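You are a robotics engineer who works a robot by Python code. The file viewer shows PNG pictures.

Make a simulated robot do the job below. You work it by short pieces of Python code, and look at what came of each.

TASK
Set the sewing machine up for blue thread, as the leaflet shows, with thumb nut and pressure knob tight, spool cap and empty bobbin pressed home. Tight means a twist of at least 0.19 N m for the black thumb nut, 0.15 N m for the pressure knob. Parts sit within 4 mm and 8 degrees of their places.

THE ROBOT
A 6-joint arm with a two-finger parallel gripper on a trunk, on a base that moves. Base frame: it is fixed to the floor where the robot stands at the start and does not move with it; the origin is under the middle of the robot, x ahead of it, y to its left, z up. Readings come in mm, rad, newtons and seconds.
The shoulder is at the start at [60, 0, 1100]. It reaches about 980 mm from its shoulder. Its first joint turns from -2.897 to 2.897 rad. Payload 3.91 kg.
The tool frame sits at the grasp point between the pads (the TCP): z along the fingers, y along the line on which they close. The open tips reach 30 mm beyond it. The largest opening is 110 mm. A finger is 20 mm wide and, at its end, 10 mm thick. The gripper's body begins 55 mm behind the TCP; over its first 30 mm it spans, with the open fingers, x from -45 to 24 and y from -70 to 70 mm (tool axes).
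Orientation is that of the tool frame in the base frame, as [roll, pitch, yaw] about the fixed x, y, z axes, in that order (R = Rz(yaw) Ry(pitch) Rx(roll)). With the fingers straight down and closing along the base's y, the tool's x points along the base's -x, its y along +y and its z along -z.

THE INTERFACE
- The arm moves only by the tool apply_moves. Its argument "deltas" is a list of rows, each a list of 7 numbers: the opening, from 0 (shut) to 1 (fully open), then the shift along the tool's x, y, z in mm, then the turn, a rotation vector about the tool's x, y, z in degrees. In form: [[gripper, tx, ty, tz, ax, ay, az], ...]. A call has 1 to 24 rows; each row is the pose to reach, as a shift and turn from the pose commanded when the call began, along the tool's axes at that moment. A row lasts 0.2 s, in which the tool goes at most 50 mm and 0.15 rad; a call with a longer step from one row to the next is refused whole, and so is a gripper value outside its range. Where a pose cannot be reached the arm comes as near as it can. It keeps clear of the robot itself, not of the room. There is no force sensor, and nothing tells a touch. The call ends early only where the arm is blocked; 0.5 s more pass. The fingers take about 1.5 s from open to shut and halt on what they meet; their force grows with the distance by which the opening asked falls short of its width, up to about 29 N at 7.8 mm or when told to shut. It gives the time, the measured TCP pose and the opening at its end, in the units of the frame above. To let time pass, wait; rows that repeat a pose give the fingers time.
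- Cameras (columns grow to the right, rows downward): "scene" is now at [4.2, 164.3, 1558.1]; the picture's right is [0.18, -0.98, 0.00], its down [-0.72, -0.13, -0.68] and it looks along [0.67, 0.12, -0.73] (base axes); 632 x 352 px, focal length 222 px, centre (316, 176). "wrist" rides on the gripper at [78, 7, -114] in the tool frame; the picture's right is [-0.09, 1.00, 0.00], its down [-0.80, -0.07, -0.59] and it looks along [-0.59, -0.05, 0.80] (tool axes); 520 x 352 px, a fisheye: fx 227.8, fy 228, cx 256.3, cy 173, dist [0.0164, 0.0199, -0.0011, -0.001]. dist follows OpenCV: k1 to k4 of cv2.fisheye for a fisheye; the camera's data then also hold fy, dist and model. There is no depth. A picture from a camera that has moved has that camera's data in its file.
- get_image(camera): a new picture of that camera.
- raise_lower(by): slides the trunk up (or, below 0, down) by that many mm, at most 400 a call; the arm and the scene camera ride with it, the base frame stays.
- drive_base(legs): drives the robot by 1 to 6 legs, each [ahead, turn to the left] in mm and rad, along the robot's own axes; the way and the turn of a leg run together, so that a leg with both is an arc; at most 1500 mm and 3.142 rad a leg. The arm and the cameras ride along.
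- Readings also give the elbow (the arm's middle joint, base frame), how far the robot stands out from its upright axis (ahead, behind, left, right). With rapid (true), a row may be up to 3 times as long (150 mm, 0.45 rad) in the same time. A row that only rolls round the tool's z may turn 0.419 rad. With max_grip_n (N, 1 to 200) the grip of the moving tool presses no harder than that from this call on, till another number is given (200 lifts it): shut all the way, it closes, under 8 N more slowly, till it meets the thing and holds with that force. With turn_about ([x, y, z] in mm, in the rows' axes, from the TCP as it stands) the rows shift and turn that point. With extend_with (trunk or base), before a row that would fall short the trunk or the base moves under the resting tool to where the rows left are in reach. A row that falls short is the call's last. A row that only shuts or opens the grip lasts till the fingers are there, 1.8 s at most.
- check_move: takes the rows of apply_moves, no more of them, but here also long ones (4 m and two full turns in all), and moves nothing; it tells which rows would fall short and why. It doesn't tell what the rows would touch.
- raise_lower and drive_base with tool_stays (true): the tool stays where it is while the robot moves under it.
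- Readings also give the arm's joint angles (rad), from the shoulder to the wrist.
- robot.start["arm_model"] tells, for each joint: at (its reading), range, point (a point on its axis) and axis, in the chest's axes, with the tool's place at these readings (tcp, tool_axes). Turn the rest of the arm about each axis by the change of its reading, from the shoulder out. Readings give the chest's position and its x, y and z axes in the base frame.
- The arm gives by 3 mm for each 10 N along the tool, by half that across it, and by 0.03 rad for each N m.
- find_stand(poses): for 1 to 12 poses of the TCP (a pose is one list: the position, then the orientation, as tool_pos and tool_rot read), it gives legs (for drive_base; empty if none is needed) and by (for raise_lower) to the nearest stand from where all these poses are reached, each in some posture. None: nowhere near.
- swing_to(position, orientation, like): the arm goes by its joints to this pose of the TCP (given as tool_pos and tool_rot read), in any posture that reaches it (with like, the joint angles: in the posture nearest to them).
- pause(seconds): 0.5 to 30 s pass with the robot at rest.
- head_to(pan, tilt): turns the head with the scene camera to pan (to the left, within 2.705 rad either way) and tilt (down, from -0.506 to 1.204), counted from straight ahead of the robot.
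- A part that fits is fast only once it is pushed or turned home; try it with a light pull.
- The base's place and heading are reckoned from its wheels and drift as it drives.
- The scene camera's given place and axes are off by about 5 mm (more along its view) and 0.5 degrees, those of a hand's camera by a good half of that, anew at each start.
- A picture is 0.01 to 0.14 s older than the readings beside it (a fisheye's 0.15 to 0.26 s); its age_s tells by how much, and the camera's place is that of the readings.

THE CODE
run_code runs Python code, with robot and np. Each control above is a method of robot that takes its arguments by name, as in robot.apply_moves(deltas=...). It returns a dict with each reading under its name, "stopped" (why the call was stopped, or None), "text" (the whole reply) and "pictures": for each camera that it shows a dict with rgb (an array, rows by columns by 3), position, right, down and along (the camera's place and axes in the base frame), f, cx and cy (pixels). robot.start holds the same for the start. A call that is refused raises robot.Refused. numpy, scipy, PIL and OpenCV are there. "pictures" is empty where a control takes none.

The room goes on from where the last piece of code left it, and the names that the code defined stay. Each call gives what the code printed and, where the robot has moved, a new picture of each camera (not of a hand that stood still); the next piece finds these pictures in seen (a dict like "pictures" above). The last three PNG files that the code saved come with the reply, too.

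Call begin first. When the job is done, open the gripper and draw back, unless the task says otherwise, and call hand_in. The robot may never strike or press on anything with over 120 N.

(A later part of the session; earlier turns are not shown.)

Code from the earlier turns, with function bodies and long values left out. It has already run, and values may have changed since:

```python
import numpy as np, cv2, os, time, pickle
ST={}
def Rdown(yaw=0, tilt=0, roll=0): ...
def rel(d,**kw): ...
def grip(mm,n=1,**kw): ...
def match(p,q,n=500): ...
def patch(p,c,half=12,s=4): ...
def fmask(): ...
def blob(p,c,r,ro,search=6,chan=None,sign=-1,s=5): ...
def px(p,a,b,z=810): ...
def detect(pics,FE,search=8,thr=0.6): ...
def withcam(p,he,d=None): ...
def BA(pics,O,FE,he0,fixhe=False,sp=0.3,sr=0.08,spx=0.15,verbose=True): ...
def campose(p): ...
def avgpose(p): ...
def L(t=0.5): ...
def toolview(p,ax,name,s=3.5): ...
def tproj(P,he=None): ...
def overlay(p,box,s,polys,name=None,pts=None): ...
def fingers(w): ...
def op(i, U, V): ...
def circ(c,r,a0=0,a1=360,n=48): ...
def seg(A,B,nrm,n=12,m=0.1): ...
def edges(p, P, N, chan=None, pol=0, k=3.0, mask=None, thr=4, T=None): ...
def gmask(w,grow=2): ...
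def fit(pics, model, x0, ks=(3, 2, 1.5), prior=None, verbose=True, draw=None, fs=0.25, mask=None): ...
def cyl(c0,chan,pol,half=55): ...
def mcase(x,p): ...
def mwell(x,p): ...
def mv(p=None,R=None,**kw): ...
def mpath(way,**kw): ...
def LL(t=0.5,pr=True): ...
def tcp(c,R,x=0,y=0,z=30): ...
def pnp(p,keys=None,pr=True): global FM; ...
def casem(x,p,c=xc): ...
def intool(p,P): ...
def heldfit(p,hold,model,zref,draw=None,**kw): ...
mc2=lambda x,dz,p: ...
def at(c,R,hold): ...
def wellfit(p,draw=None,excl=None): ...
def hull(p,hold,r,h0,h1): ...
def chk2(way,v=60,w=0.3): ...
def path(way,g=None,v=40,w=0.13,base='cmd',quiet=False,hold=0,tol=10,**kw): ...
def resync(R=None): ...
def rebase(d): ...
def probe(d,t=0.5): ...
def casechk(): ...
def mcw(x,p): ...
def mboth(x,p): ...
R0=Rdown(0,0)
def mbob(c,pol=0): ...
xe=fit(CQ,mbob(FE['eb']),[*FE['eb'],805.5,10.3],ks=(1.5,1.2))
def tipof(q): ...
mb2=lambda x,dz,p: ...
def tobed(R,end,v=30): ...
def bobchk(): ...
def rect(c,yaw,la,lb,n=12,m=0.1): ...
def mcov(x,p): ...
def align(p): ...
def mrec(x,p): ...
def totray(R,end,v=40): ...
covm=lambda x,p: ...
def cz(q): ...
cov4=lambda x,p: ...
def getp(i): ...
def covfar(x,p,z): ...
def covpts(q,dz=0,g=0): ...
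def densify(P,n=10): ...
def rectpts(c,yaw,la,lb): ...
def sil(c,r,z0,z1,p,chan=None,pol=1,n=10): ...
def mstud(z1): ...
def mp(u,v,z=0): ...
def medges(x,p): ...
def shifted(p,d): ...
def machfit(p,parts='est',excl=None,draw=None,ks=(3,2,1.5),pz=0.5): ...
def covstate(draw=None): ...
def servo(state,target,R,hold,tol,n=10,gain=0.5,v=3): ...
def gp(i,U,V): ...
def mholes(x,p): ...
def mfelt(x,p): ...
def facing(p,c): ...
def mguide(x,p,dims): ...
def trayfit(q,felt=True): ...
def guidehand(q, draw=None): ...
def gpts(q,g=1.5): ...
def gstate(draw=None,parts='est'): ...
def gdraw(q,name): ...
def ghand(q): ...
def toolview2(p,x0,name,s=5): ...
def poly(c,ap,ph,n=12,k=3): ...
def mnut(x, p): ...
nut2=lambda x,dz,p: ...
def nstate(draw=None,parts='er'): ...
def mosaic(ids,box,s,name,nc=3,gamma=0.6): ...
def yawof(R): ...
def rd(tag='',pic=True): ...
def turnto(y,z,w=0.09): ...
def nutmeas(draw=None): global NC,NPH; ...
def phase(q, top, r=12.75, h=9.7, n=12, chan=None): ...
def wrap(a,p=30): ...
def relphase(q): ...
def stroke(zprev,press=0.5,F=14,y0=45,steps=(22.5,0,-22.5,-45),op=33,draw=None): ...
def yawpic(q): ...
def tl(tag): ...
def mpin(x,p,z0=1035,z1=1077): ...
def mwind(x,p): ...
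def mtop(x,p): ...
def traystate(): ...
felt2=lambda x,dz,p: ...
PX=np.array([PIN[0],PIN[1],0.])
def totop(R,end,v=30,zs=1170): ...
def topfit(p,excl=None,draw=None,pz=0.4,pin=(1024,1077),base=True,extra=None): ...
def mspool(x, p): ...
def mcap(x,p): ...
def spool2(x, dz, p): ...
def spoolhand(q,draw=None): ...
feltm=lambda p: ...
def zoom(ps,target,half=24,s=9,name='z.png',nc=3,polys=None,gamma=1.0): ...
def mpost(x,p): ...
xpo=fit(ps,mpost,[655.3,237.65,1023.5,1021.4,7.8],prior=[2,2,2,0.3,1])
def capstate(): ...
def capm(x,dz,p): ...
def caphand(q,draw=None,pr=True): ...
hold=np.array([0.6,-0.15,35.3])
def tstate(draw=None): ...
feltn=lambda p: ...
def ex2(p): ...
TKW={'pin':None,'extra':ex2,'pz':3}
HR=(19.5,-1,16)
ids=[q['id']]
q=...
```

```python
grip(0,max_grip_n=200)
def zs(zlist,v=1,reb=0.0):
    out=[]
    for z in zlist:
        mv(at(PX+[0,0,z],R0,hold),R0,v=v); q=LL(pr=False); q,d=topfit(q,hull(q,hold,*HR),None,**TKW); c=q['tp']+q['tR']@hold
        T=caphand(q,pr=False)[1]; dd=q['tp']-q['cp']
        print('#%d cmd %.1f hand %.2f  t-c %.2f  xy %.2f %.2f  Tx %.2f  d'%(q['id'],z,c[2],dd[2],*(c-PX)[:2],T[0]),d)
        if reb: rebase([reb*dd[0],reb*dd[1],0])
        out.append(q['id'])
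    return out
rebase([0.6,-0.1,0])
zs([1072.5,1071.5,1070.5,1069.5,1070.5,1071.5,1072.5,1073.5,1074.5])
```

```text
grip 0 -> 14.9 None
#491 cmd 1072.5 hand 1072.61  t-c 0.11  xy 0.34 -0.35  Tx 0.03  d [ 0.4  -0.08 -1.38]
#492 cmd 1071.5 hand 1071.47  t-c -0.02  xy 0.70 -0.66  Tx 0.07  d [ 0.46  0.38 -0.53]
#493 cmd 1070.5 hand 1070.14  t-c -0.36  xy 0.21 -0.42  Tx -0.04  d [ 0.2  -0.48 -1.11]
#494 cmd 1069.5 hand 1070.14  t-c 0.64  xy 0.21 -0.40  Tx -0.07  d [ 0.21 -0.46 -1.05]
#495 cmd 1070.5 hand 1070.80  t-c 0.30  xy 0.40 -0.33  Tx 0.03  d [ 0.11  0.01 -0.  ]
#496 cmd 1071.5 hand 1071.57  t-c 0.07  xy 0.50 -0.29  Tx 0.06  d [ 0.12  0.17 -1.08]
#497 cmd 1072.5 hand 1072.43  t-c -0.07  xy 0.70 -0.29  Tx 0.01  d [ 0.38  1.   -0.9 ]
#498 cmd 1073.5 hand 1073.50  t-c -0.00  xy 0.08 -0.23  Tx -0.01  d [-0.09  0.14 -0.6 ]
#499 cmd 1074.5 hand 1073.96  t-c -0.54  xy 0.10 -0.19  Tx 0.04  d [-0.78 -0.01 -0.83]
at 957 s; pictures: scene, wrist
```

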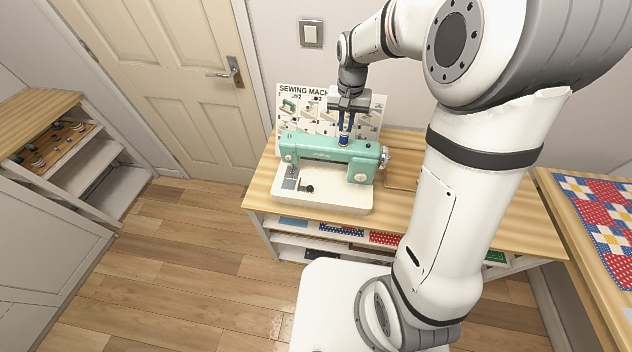

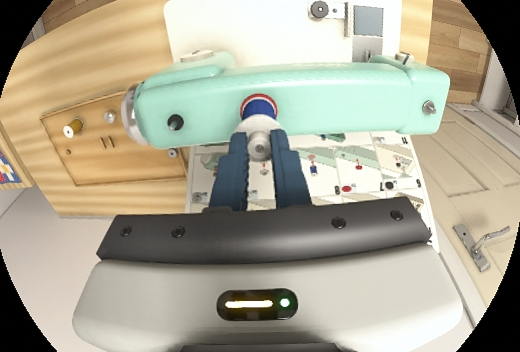

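```python
rebase([0.2,-0.2,0])
ids=zs([1070,1068.5,1067.5,1066.5,1065.5,1064.5,1063,1061,1059,1057,1055.5,1054])
mosaic(ids[3:],(228,90,292,164),6,'m.png',3,gamma=1)
```

```text
#500 cmd 1070.0 hand 1069.58  t-c -0.42  xy 0.06 -0.09  Tx -0.10  d [-0.09  0.23 -0.91]
#501 cmd 1068.5 hand 1067.37  t-c -1.13  xy 0.32 -0.15  Tx 0.05  d [ 0.67  0.15 -1.16]
#502 cmd 1067.5 hand 1066.50  t-c -1.00  xy 0.43 -0.08  Tx -0.01  d [ 0.57 -0.06 -0.24]
#503 cmd 1066.5 hand 1066.42  t-c -0.08  xy 0.46 -0.10  Tx -0.01  d [ 0.6  -0.08 -0.31]
#504 cmd 1065.5 hand 1066.32  t-c 0.82  xy 0.28 0.18  Tx -0.03  d [ 0.29 -0.4  -1.12]
#505 cmd 1064.5 hand 1066.12  t-c 1.62  xy 0.32 0.25  Tx -0.05  d [ 0.34 -0.41 -1.22]
#506 cmd 1063.0 hand 1066.14  t-c 3.14  xy 0.25 0.12  Tx -0.09  d [ 0.18 -0.5  -1.07]
#507 cmd 1061.0 hand 1065.98  t-c 4.98  xy 0.32 0.09  Tx -0.10  d [ 0.21 -0.46 -1.25]
#508 cmd 1059.0 hand 1066.15  t-c 7.16  xy 0.30 0.18  Tx -0.11  d [ 0.14 -0.36 -1.08]
#509 cmd 1057.0 hand 1065.94  t-c 8.94  xy 0.38 0.06  Tx -0.26  d [ 0.7  -0.19 -0.7 ]
STOPPED None t: 968.4
tool_pos: [606.1, 262.8, 1101.7]
tool_rot: [3.141, 0.006, -2.821]
width: 14.8
joint angles: [-0.323, 0.278, 0.0, 1.864, -0.002, 0.995, 0.353]
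elbow: [344.8, 57.3, 1475.9]
joints allow a turn about the tool's z of: [2.618, -3.316]
trunk travel left (down, up): [-525.0, 85.0]
robot x, y, heading: [174.9, -56.3, 0.351]
stands out: [565.0, 260.0, 263.0, 263.0]
chest position: [174.1, -57.7, 1099.6]
chest axes: [[0.9394, 0.3429, 0.0013], [-0.3429, 0.9394, 0.0004], [-0.0011, -0.0008, 1.0]]
head pan, tilt: [0.152, 0.949]
t 968.4 p [ 657.96   59.2  1101.7 ] yaw,tilt,roll [0.07 0.34 0.03] w 14.8 q [-0.323, 0.278, 0.0, 1.864, -0.002, 0.995, 0.353] stopped None
Traceback (most recent call last):
  File "code121", line 2, in <module>
    ids=zs([1070,1068.5,1067.5,1066.5,1065.5,1064.5,1063,1061,1059,1057,1055.5,1054])
  File "code120", line 5, in zs
    mv(at(PX+[0,0,z],R0,hold),R0,v=v); q=LL(pr=False); q,d=topfit(q,hull(q,hold,*HR),None,**TKW); c=q['tp']+q['tR']@hold
    ~~^^^^^^^^^^^^^^^^^^^^^^^^^^^^^^^
RuntimeError: stopped
at 968 s; pictures: scene, wrist
```

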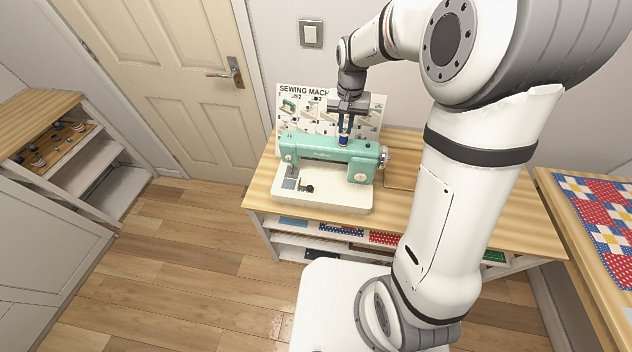

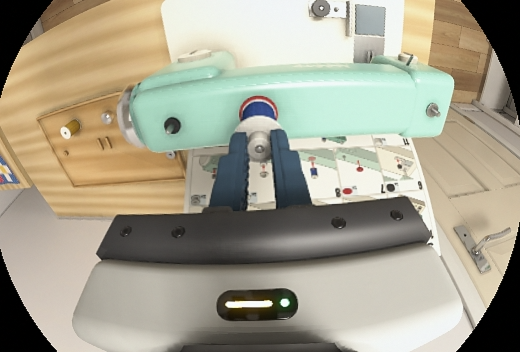

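```python
print(ST['cp'], at(PX+[0,0,1055.5],R0,hold), [k for k in ST])
q=LL(); q,d=topfit(q,hull(q,hold,*HR),None,**TKW); print(q['tp']+q['tR']@hold-PX, caphand(q,pr=False)[1])
import dis
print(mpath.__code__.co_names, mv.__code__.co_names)
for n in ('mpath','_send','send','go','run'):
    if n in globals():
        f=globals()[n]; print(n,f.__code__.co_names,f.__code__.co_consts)
```

```text
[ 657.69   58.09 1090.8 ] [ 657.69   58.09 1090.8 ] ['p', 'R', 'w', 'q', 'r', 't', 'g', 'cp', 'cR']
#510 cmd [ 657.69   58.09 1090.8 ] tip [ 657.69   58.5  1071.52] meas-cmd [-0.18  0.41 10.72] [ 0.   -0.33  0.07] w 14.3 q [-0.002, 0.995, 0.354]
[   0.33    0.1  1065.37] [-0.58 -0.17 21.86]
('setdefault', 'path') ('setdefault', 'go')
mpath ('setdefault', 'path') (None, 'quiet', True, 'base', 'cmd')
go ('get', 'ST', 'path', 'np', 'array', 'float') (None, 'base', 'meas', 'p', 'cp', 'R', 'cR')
at 969 s; pictures: scene, wrist
```

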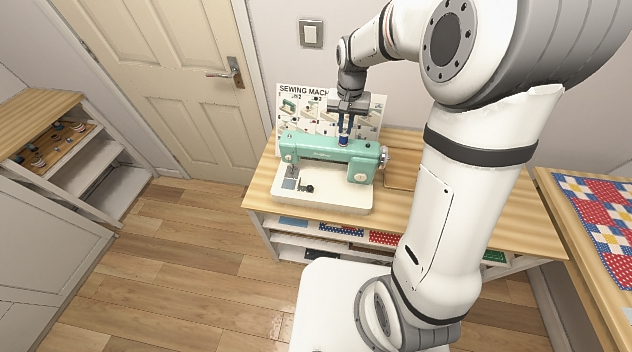

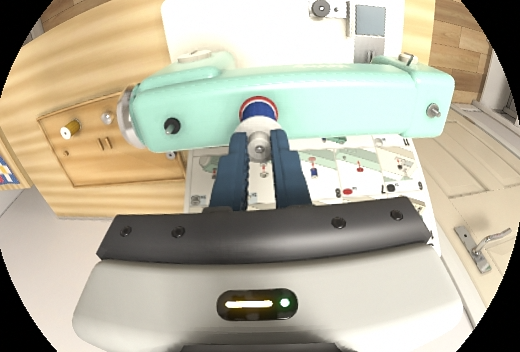

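```python
ids=zs([1060,1063,1064.3,1065.2,1066,1066.7],v=0.8)
mosaic(ids,(228,90,292,164),6,'m.png',3,gamma=1)
```

```text
#511 cmd 1060.0 hand 1065.50  t-c 5.50  xy 0.37 0.13  Tx -0.61  d [ 0.35 -0.3  -0.73]
#512 cmd 1063.0 hand 1065.53  t-c 2.53  xy 0.36 0.13  Tx -0.58  d [ 0.34 -0.28 -0.78]
#513 cmd 1064.3 hand 1065.74  t-c 1.45  xy 0.49 0.03  Tx -0.48  d [ 0.3  -0.21 -0.46]
#514 cmd 1065.2 hand 1065.70  t-c 0.50  xy 0.53 0.05  Tx -0.49  d [ 0.36 -0.23 -0.54]
#515 cmd 1066.0 hand 1066.26  t-c 0.26  xy 0.77 -0.03  Tx -0.47  d [ 0.42  0.38 -0.58]
#516 cmd 1066.7 hand 1066.16  t-c -0.54  xy 0.79 -0.08  Tx -0.49  d [ 0.45  0.33 -0.65]
at 976 s; pictures: scene, wrist, m.png
```

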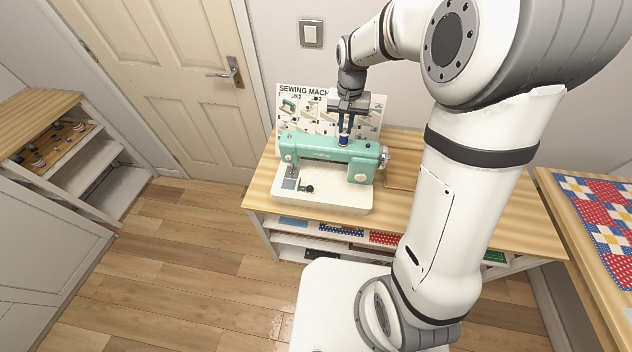

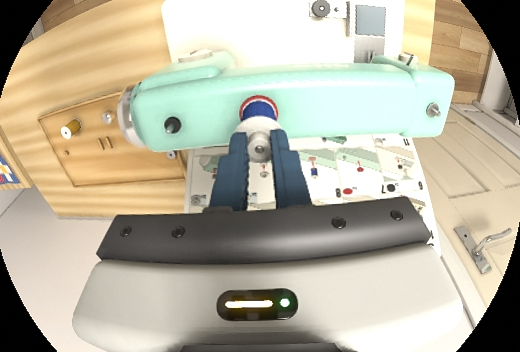

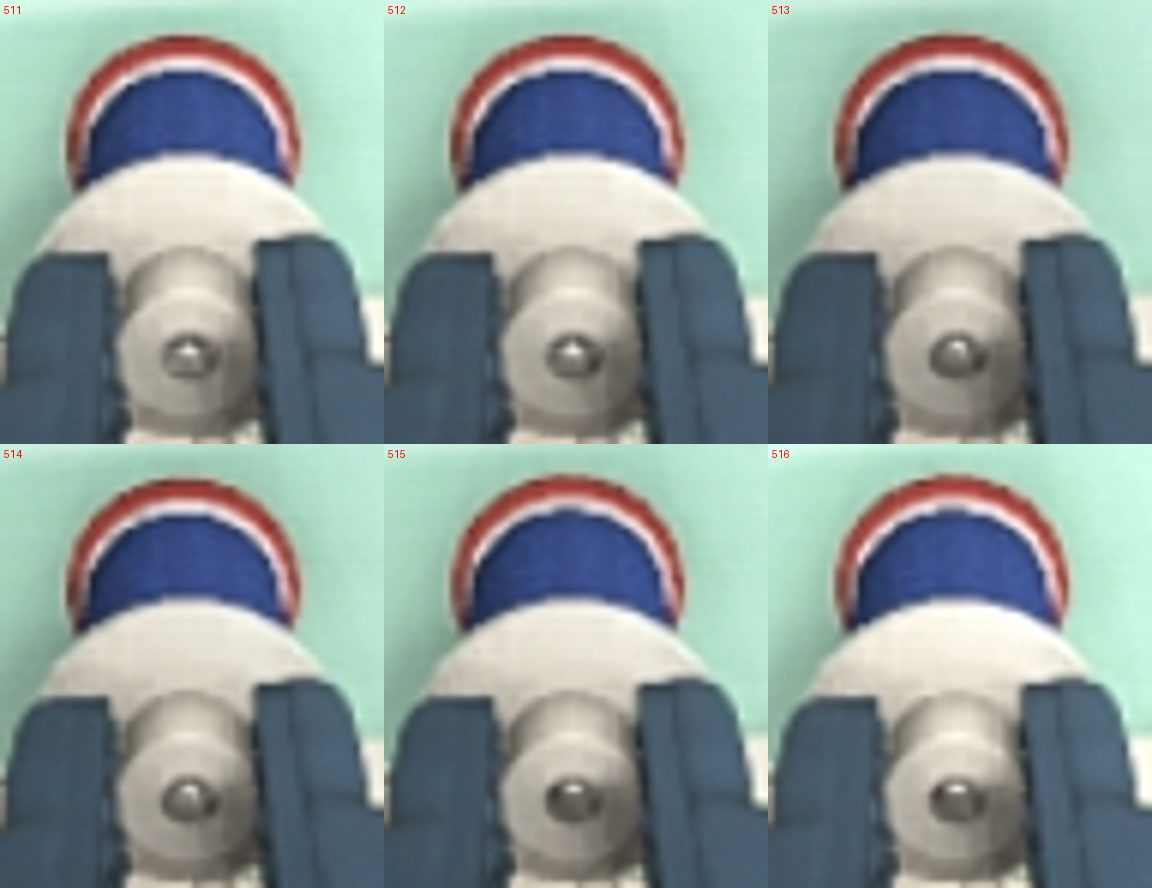

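```python
ids=zs([1067.3,1067.9,1068.5,1069.1,1069.7],v=0.6)
```

```text
#517 cmd 1067.3 hand 1066.18  t-c -1.12  xy 0.72 -0.06  Tx -0.51  d [ 0.43  0.35 -0.64]
#518 cmd 1067.9 hand 1066.11  t-c -1.79  xy 0.79 -0.07  Tx -0.50  d [-0.2   0.07 -1.18]
#519 cmd 1068.5 hand 1066.21  t-c -2.29  xy 0.71 -0.06  Tx -0.54  d [-0.33  0.06 -1.07]
#520 cmd 1069.1 hand 1066.26  t-c -2.84  xy 0.67 -0.03  Tx -0.47  d [-0.35  0.1  -1.04]
#521 cmd 1069.7 hand 1069.56  t-c -0.14  xy 0.12 0.06  Tx -0.59  d [ 0.79 -0.08 -0.36]
at 981 s; pictures: scene, wrist
```

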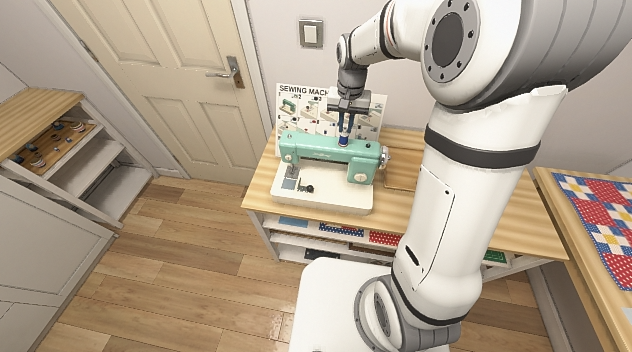

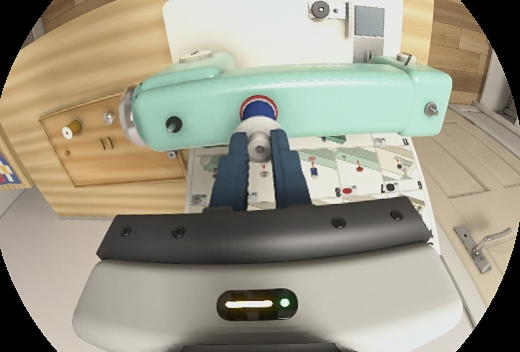

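```python
zs([1066.5,1063,1060,1058,1062,1064.8],v=1)
grip(26); robot.pause(seconds=1.0)
zs([1066.3]); grip(0,max_grip_n=15)
zs([1066.3,1067.0,1067.6,1068.2],v=0.6)
```

```text
#522 cmd 1066.5 hand 1066.59  t-c 0.09  xy -0.02 0.00  Tx -0.51  d [ 0.64 -0.01 -0.96]
#523 cmd 1063.0 hand 1065.56  t-c 2.56  xy 0.10 0.19  Tx -0.67  d [ 1.14 -0.46 -0.44]
#524 cmd 1060.0 hand 1065.17  t-c 5.17  xy 0.08 -0.04  Tx -0.74  d [ 0.98 -0.47 -1.1 ]
#525 cmd 1058.0 hand 1065.19  t-c 7.20  xy 0.10 -0.13  Tx -0.80  d [ 1.04 -0.52 -0.97]
#526 cmd 1062.0 hand 1065.27  t-c 3.27  xy 0.19 -0.11  Tx -0.80  d [ 1.04 -0.49 -0.59]
#527 cmd 1064.8 hand 1065.58  t-c 0.78  xy 0.22 -0.39  Tx -0.58  d [ 0.03  1.06 -0.67]
grip 26 -> 26.1 None
#528 cmd 1066.3 hand 1066.53  t-c 0.23  xy -0.05 -0.21  Tx -0.33  d [-0.04 -0.18 -1.19]
grip 0 -> 14.9 None
#529 cmd 1066.3 hand 1066.16  t-c -0.14  xy -0.80 -0.22  Tx -1.31  d [-0.83 -0.18 -1.52]
#530 cmd 1067.0 hand 1066.13  t-c -0.87  xy -0.79 -0.23  Tx -1.30  d [-0.82 -0.19 -1.55]
#531 cmd 1067.6 hand 1066.11  t-c -1.49  xy -0.77 -0.24  Tx -1.30  d [-0.81 -0.18 -1.54]
#532 cmd 1068.2 hand 1068.14  t-c -0.06  xy -0.58 0.00  Tx 0.83  d [-0.13  0.44 -0.32]
at 997 s; pictures: scene, wrist
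```

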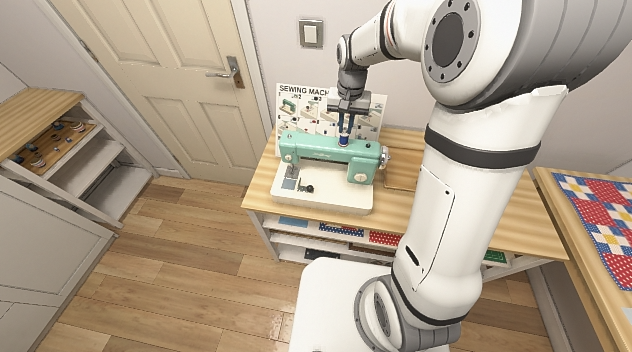

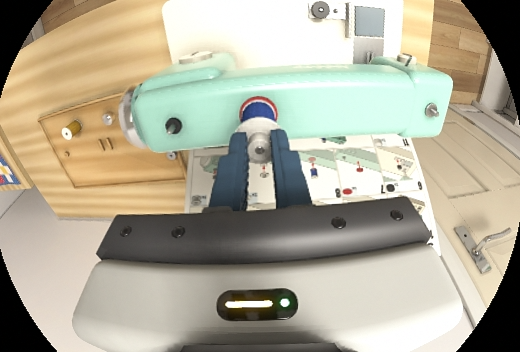

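```python
mosaic([525,527,528,529,531,532],(228,90,292,170),7,'m.png',3,gamma=1)
```

```text
at 997 s; pictures: m.png
```

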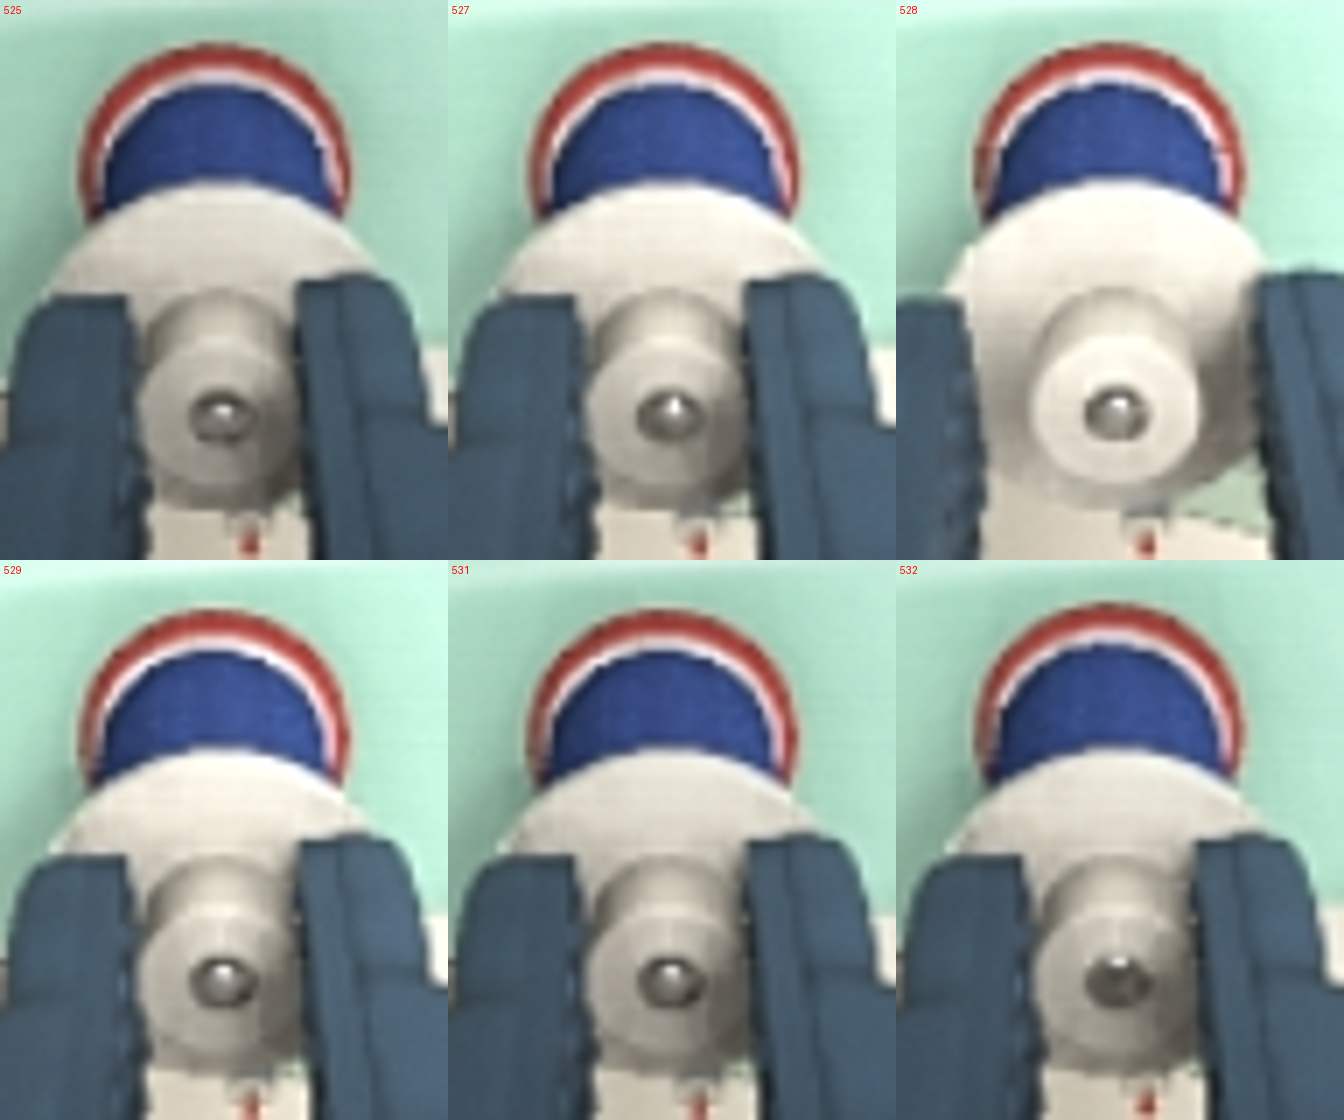

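```python
grip(0,max_grip_n=200)
ids=zs([1066.3,1063,1060,1058.2,1062,1064.8],v=1)
grip(30); ids+=zs([1066.5]); rel([0,0,35],v=6); ids.append(LL()['id'])
mosaic([525]+ids[3:],(228,80,292,170),7,'m.png',3,gamma=1)
```

```text
grip 0 -> 14.2 None
#533 cmd 1066.3 hand 1066.36  t-c 0.06  xy -0.40 -0.02  Tx -1.15  d [ 0.34  0.32 -0.55]
#534 cmd 1063.0 hand 1065.93  t-c 2.93  xy -0.61 -0.10  Tx -1.28  d [ 0.44  0.22 -0.6 ]
#535 cmd 1060.0 hand 1065.80  t-c 5.80  xy -0.50 -0.00  Tx -1.29  d [ 0.73 -0.   -1.38]
#536 cmd 1058.2 hand 1065.68  t-c 7.49  xy -0.77 -0.07  Tx -1.44  d [ 1.91 -0.23 -1.02]
#537 cmd 1062.0 hand 1065.66  t-c 3.66  xy -0.68 -0.02  Tx -1.26  d [ 0.8  -0.23 -1.5 ]
#538 cmd 1064.8 hand 1065.74  t-c 0.94  xy -0.57 -0.02  Tx -1.34  d [ 0.86 -0.3  -1.47]
grip 30 -> 30.2 None
#539 cmd 1066.5 hand 1065.63  t-c -0.87  xy 0.11 0.64  Tx -0.96  d [ 0.22  0.28 -0.54]
t 1008.4 p [ 658.31   58.66 1135.6 ] yaw,tilt,roll [-0.1   0.17  0.09] w 30.2 q [-0.323, 0.241, 0.0, 1.812, 0.0, 1.086, 0.353] stopped None
#540 cmd [ 657.69   58.09 1136.8 ] tip [ 658.04   58.56 1105.85] meas-cmd [ 0.3   0.43 -0.95] [ 0.07 -0.09 -0.05] w 30.2 q [0.0, 1.086, 0.353]
at 1009 s; pictures: scene, wrist, m.png
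```

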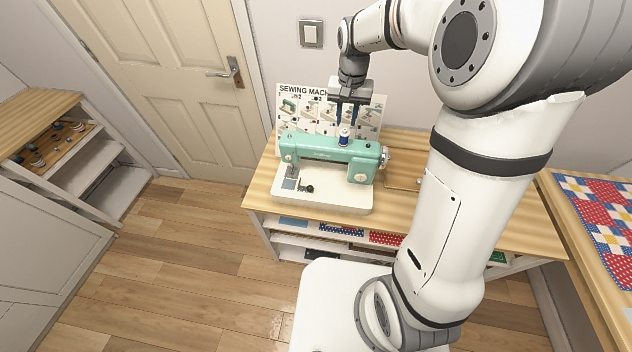

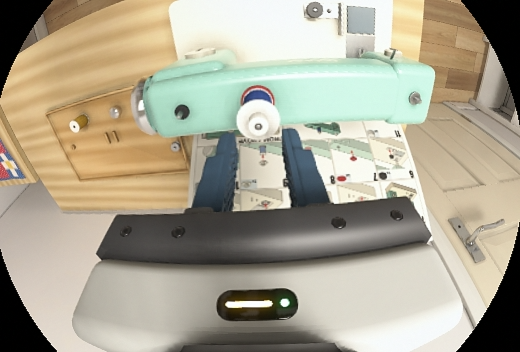

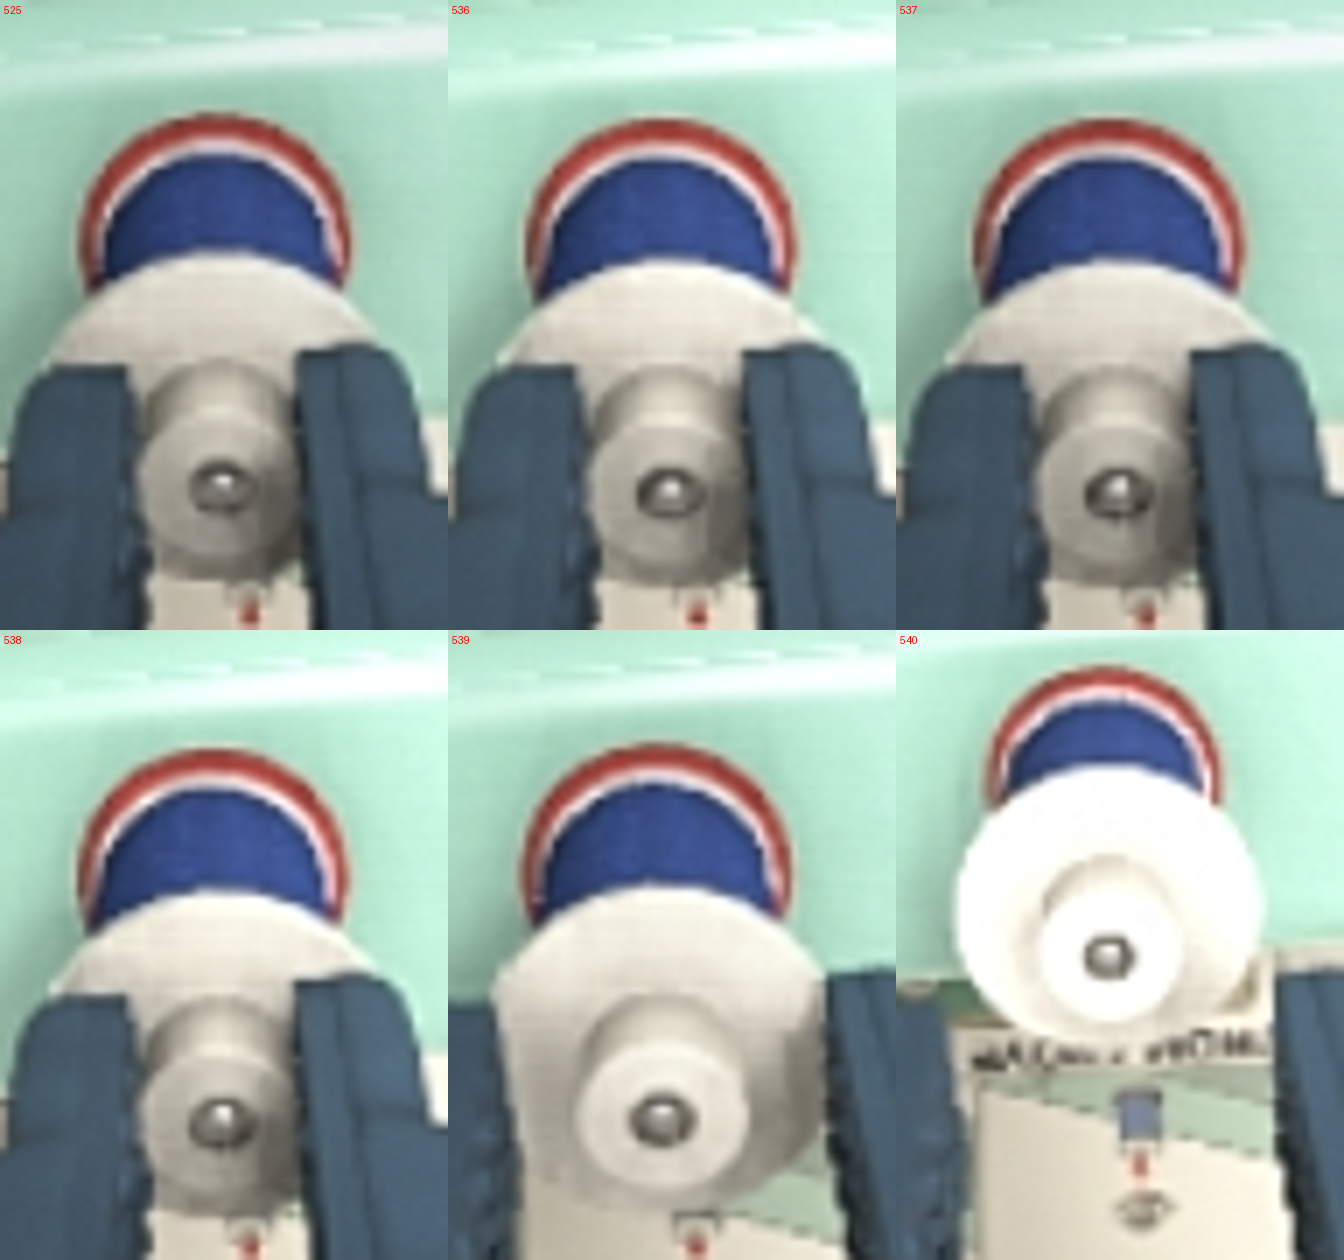

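```python
mv(at(PX+[0,0,1080],R0,hold),R0,v=5)
q,c,e=servo(tstate,PX+[0,0,1067.5],R0,hold,[0.8,0.35,1.0],n=6,gain=0.5)
grip(19); grip(14.75); ids=zs([1067.5]); print('w',ST['w'])
ids+=zs([1069.5,1071.5,1073.5],v=0.6); print('w',ST['w'])
mosaic(ids,(228,90,292,170),7,'m.png',2,gamma=1)
```

```text
#541 pt-axis [  -0.45   -0.98 1066.61] ypr [-0.02 -0.11  0.04] true-cmd [-0.52 -1.01 -0.89] d [-0.01 -0.14 -0.62] w 30.2
#542 pt-axis [  -0.48    0.07 1067.43] ypr [-0.06 -0.13  0.1 ] true-cmd [-0.56  0.01 -0.07] d [-0.33 -0.59 -0.52] w 30.2
ok
grip 19 -> 19.2 None
grip 14.75 -> 15.1 None
#543 cmd 1067.5 hand 1066.88  t-c -0.61  xy -0.17 0.04  Tx -0.32  d [-0.32 -0.57 -0.66]
w 15.1
#544 cmd 1069.5 hand 1069.26  t-c -0.24  xy 0.33 -0.23  Tx -0.23  d [-0.16  0.18 -1.38]
#545 cmd 1071.5 hand 1071.06  t-c -0.44  xy -0.35 -0.30  Tx -0.19  d [ 0.83  0.1  -1.18]
#546 cmd 1073.5 hand 1074.20  t-c 0.70  xy 0.60 0.39  Tx -0.20  d [ 0.92 -0.46 -0.74]
w 15.1
at 1020 s; pictures: scene, wrist, m.png
```

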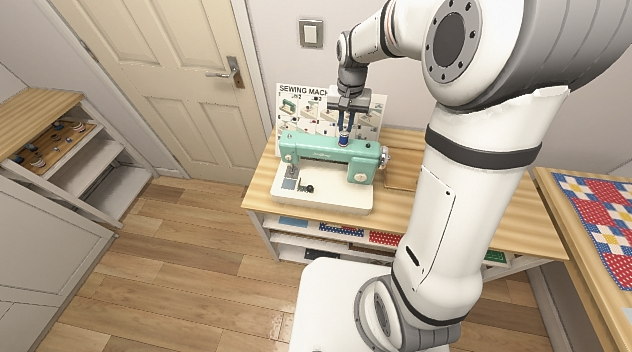

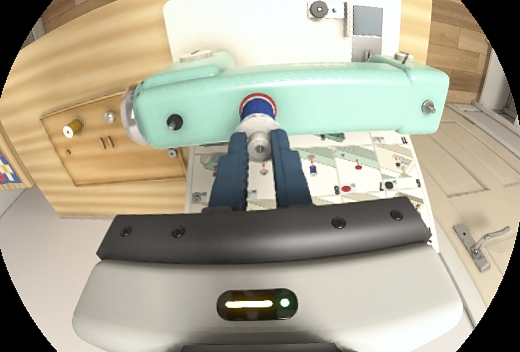

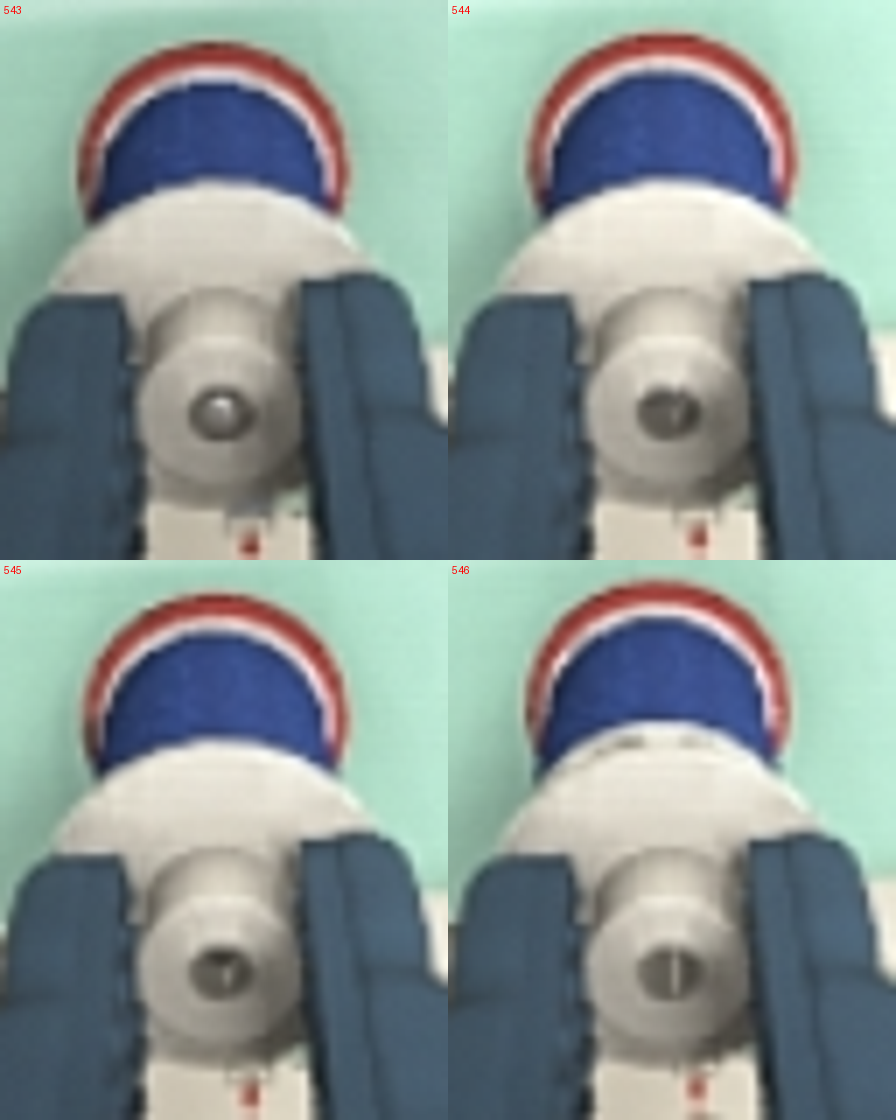

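```python
grip(0,max_grip_n=200)
zs([1069.0]); zs([1069.6,1070.2,1070.8,1071.4,1072.0,1072.6,1073.2,1073.8,1074.4],v=0.6)
```

```text
grip 0 -> 14.0 None
#547 cmd 1069.0 hand 1068.23  t-c -0.77  xy 0.25 0.46  Tx -0.06  d [ 0.88  0.7  -0.4 ]
#548 cmd 1069.6 hand 1069.06  t-c -0.54  xy -0.37 0.28  Tx -0.14  d [ 0.87  0.17 -1.2 ]
#549 cmd 1070.2 hand 1069.65  t-c -0.55  xy -0.21 0.23  Tx -0.16  d [ 0.66 -1.12 -1.29]
#550 cmd 1070.8 hand 1070.61  t-c -0.19  xy -0.19 0.30  Tx -0.22  d [-0.45 -0.46 -1.18]
#551 cmd 1071.4 hand 1071.86  t-c 0.46  xy 0.04 -0.03  Tx -0.22  d [-0.17  0.25 -0.53]
#552 cmd 1072.0 hand 1071.97  t-c -0.03  xy -0.05 0.01  Tx -0.23  d [-0.24  0.35 -0.41]
#553 cmd 1072.6 hand 1071.78  t-c -0.82  xy 0.05 -0.04  Tx -0.22  d [-0.14  0.29 -0.6 ]
#554 cmd 1073.2 hand 1073.22  t-c 0.02  xy -0.28 0.08  Tx -0.23  d [-0.01 -0.45 -1.07]
#555 cmd 1073.8 hand 1073.43  t-c -0.37  xy -0.44 -0.03  Tx -0.24  d [-0.12 -0.55 -0.85]
#556 cmd 1074.4 hand 1074.25  t-c -0.15  xy -0.17 -0.13  Tx -0.23  d [-0.23 -0.41 -0.77]
at 1031 s; pictures: scene, wrist
```

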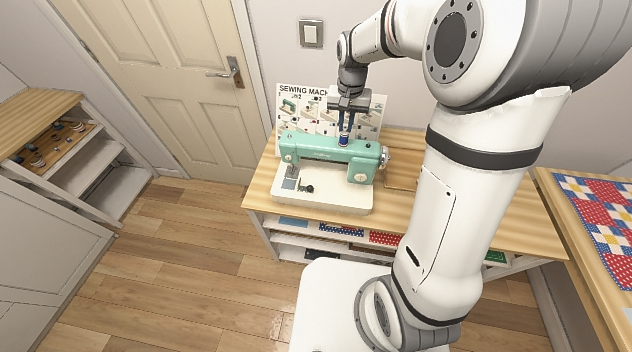

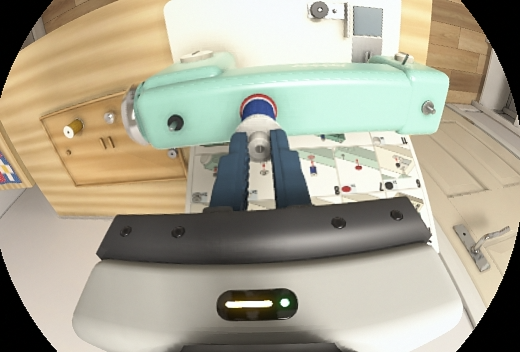

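```python
rebase([-0.1,0,0])
ids=zs([1070,1067.5,1066,1064.5,1063,1060.5,1058.2,1062,1064.8],v=1)
grip(24); a=zs([1067.5]); 
q,c,e=servo(tstate,PX+[0,0,1067.5],R0,hold,[0.8,0.35,1.0],n=6,gain=0.5)
grip(19); grip(14.75); ids=zs([1067.5]); print('w',ST['w'])
ids+=zs([1069.5,1071.5,1073.5],v=0.6); print('w',ST['w'])
mosaic(ids,(228,90,292,170),7,'m.png',2,gamma=1)
```

```text
#557 cmd 1070.0 hand 1070.00  t-c 0.00  xy 0.45 0.39  Tx -0.26  d [ 0.06 -0.22 -0.42]
#558 cmd 1067.5 hand 1067.66  t-c 0.16  xy 0.26 -0.60  Tx -0.11  d [ 0.53  0.25 -1.15]
#559 cmd 1066.0 hand 1067.22  t-c 1.22  xy 0.70 -0.24  Tx -0.13  d [ 1.09 -0.14 -0.45]
#560 cmd 1064.5 hand 1067.00  t-c 2.50  xy 0.68 -0.32  Tx -0.07  d [ 0.05 -0.13 -1.25]
#561 cmd 1063.0 hand 1066.93  t-c 3.93  xy 0.60 -0.42  Tx -0.09  d [ 0.09 -0.29 -1.36]
#562 cmd 1060.5 hand 1067.01  t-c 6.51  xy 0.63 -0.30  Tx -0.14  d [ 0.17 -0.2  -1.28]
#563 cmd 1058.2 hand 1066.91  t-c 8.72  xy 0.52 -0.32  Tx -0.32  d [ 0.58 -0.56 -0.66]
#564 cmd 1062.0 hand 1066.75  t-c 4.75  xy 0.55 -0.29  Tx -0.37  d [ 0.59 -0.49 -0.81]
#565 cmd 1064.8 hand 1066.98  t-c 2.19  xy 0.42 -0.29  Tx -0.34  d [ 0.61 -0.52 -0.68]
grip 24 -> 24.5 None
#566 cmd 1067.5 hand 1066.10  t-c -1.40  xy 0.52 -0.05  Tx -0.79  d [ 0.59  0.3  -0.46]
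#567 pt-axis [   0.5    -0.01 1066.24] ypr [ 0.1   0.12 -0.04] true-cmd [ 0.57  0.02 -1.26] d [ 0.55  0.3  -0.31] w 24.2
#568 pt-axis [   0.74   -0.04 1067.32] ypr [ 0.02  0.11 -0.  ] true-cmd [ 0.81 -0.04 -0.18] d [ 0.09  0.27 -0.75] w 24.2
ok
grip 19 -> 19.0 None
grip 14.75 -> 15.0 None
#569 cmd 1067.5 hand 1068.05  t-c 0.55  xy 0.96 -0.01  Tx 0.81  d [-0.37 -0.17 -0.3 ]
w 15.0
#570 cmd 1069.5 hand 1069.30  t-c -0.21  xy -0.16 0.12  Tx 0.43  d [ 0.62  0.29 -1.04]
#571 cmd 1071.5 hand 1072.00  t-c 0.50  xy 0.24 0.00  Tx 2.38  d [ 0.6   0.75 -1.19]
#572 cmd 1073.5 hand 1073.84  t-c 0.33  xy -0.52 0.18  Tx 0.44  d [ 0.51 -0.22 -1.36]
w 15.5
at 1052 s; pictures: scene, wrist, m.png
```

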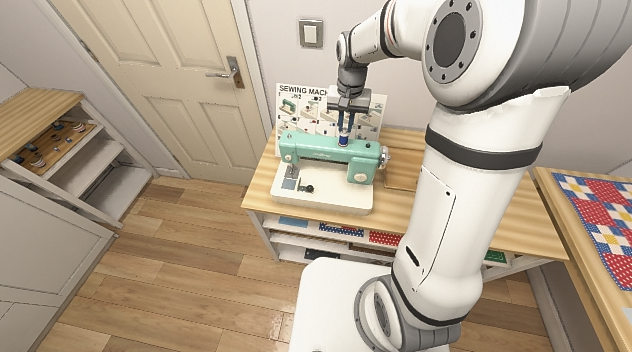

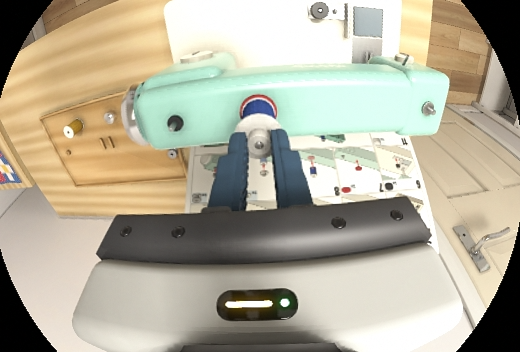

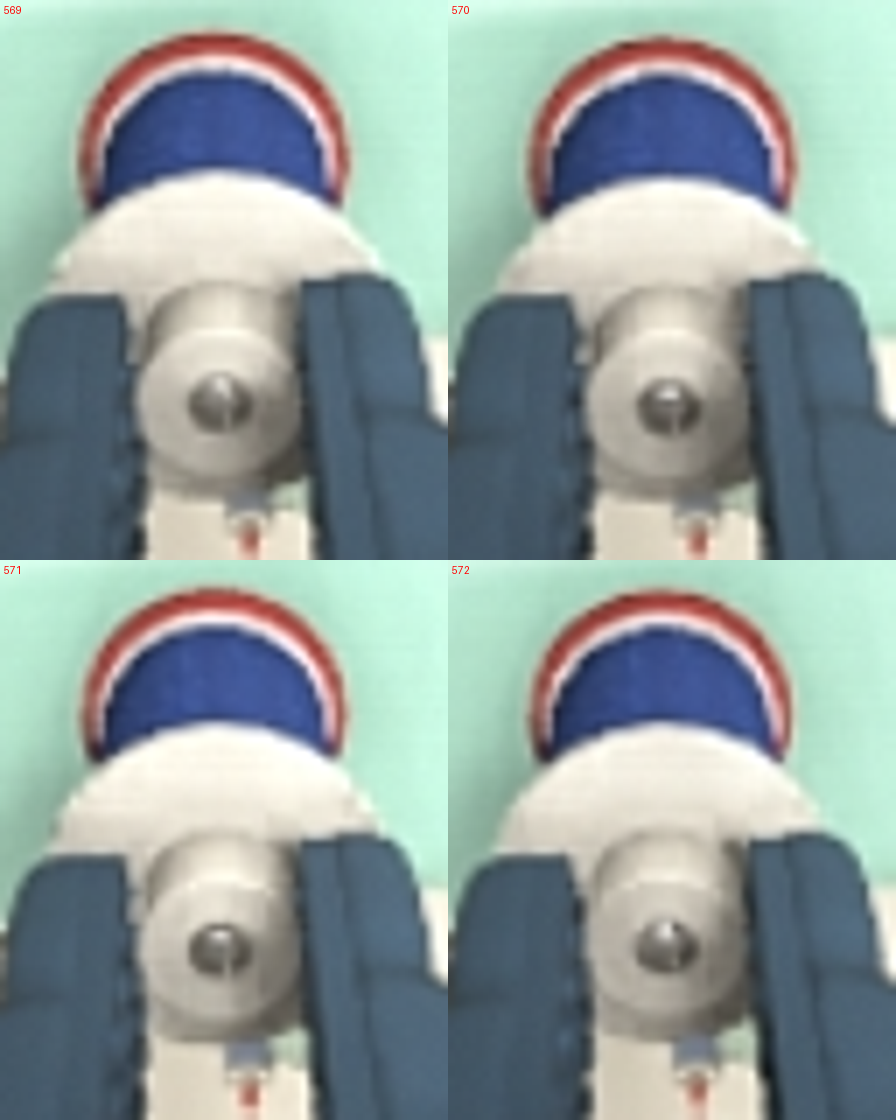

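```python
grip(30); a=LL()['id']; rel([0,0,28],v=6); b=LL()['id']
mosaic([563,565,566,568,569,572,a,539,543],(238,122,282,166),10,'m.png',3,gamma=1)
```

```text
grip 30 -> 30.4 None
#573 cmd [ 657.69   58.09 1108.8 ] tip [ 656.33   58.68 1079.77] meas-cmd [-1.28  0.64  0.97] [-0.09  0.15  0.04] w 30.4 q [-0.002, 1.026, 0.354]
t 1055.0 p [ 657.83   60.4  1137.2 ] yaw,tilt,roll [ 0.01 -0.11 -0.09] w 30.4 q [-0.325, 0.241, 0.0, 1.806, -0.002, 1.096, 0.354] stopped None
#574 cmd [ 657.69   58.09 1136.8 ] tip [ 658.67   60.04 1107.24] meas-cmd [1.05 2.01 0.44] [-0.13  0.14  0.08] w 30.4 q [-0.002, 1.096, 0.354]
at 1056 s; pictures: scene, wrist, m.png
```

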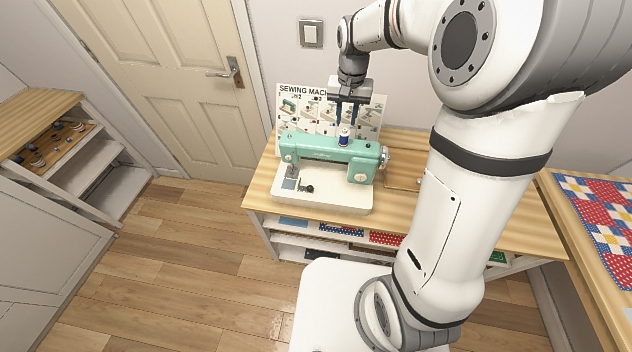

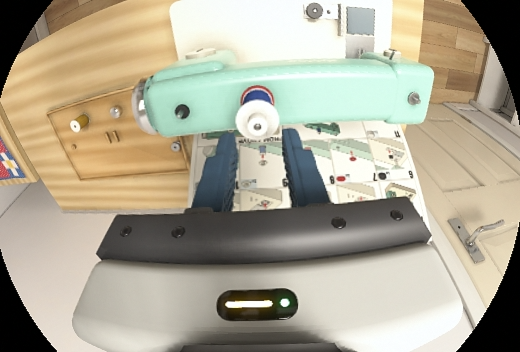

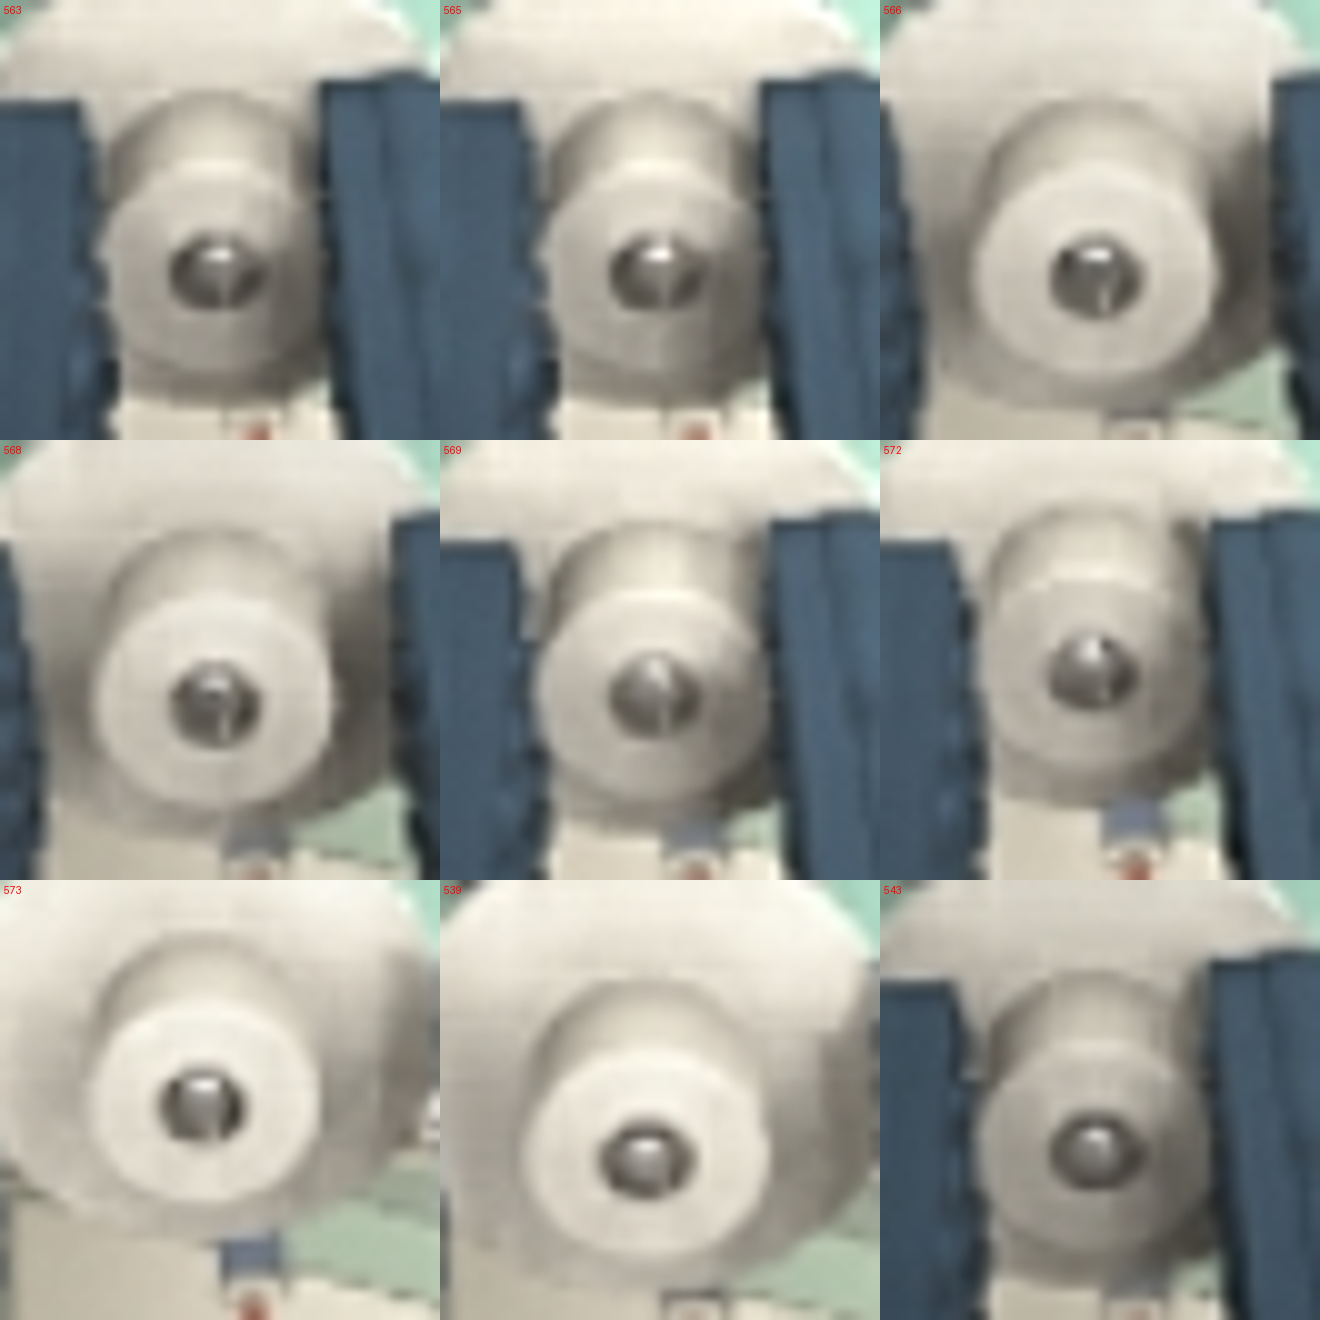

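```python
R90=Rdown(90,0); EB=np.array([xe[0],xe[1],0]); hold=np.array([0,-0.25,30.])
grip(34)
p=ST['cp']; mpath([([p[0],p[1],1170],R0),([700,-130,1170],R0),([760,-230,1165],R0),([790,-200,1000],R90),([811.45,-165,900],R90)],v=35)
q=LL(); print(R90[:,0])
```

```text
grip 34 -> 33.3 None
#575 cmd [ 811.45 -165.    900.  ] tip [ 810.5  -166.73  874.34] meas-cmd [-0.96 -1.78  4.34] [ 0.09 -0.03 -0.2 ] w 33.3 q [0.003, 0.777, -1.67]
[-0. -1.  0.]
at 1063 s; pictures: scene, wrist
```

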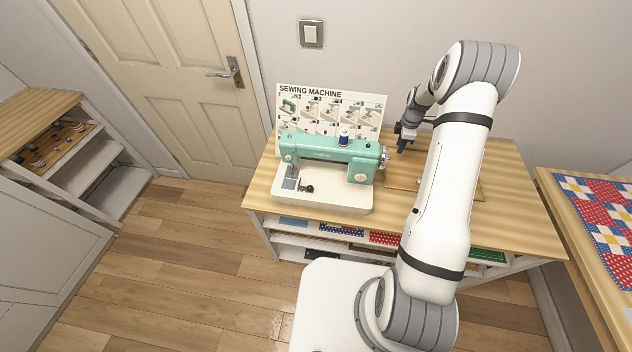

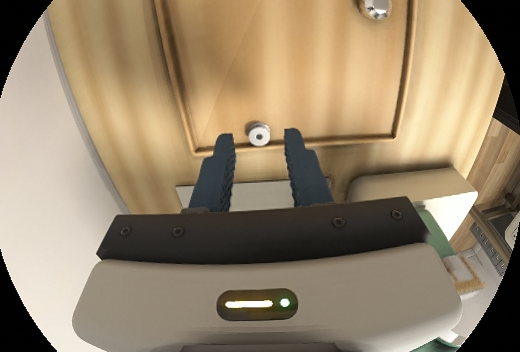

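```python
rebase(0.7*(q['tp']-q['cp']))
def mb3(x,p,dz=0):
    f=facing(p,x); zt=xe[2]+dz; ch=(-0.5,0,1)
    return [(*circ([x[0],x[1],zt],xe[4],f+70,f+290,30),ch,-1),(*circ([x[0],x[1],xe[3]+dz],xe[4],f-50,f+50,12),ch,-1),(*circ([x[0],x[1],zt],2.8,n=14),None,1)]
def ebstate():
    q=LL(pr=False); d=fit([q],lambda d,p:[(c[0]-d,)+tuple(c[1:]) for c in mb3(xe,p)],[0,0,0],ks=(3,1.5,1.2),prior=[1,1,0.4],mask=gmask(q['w']),verbose=False,draw='eb.png')
    q=shifted(q,d); c=q['tp']+q['tR']@hold; print('#%d'%q['id'],'pt-bob',c-EB,'true-cmd',q['tp']-q['cp'],'d',d,'w',q['w']); return q,c
for z,v in ((845,10),(824,6)):
    mv(at(EB+[0,-2,z],R90,hold),R90,v=v); q,c=ebstate(); rebase(0.55*(q['tp']-q['cp']))
```

```text
#576 pt-bob [ -0.29  -0.25 845.02] true-cmd [-0.31  1.68  0.02] d [0.32 1.3  0.34] w 33.3
#577 pt-bob [ -1.11  -0.43 822.85] true-cmd [-1.14  1.52 -1.15] d [-0.65  1.14 -0.02] w 33.3
at 1067 s; pictures: scene, wrist, eb.png
```

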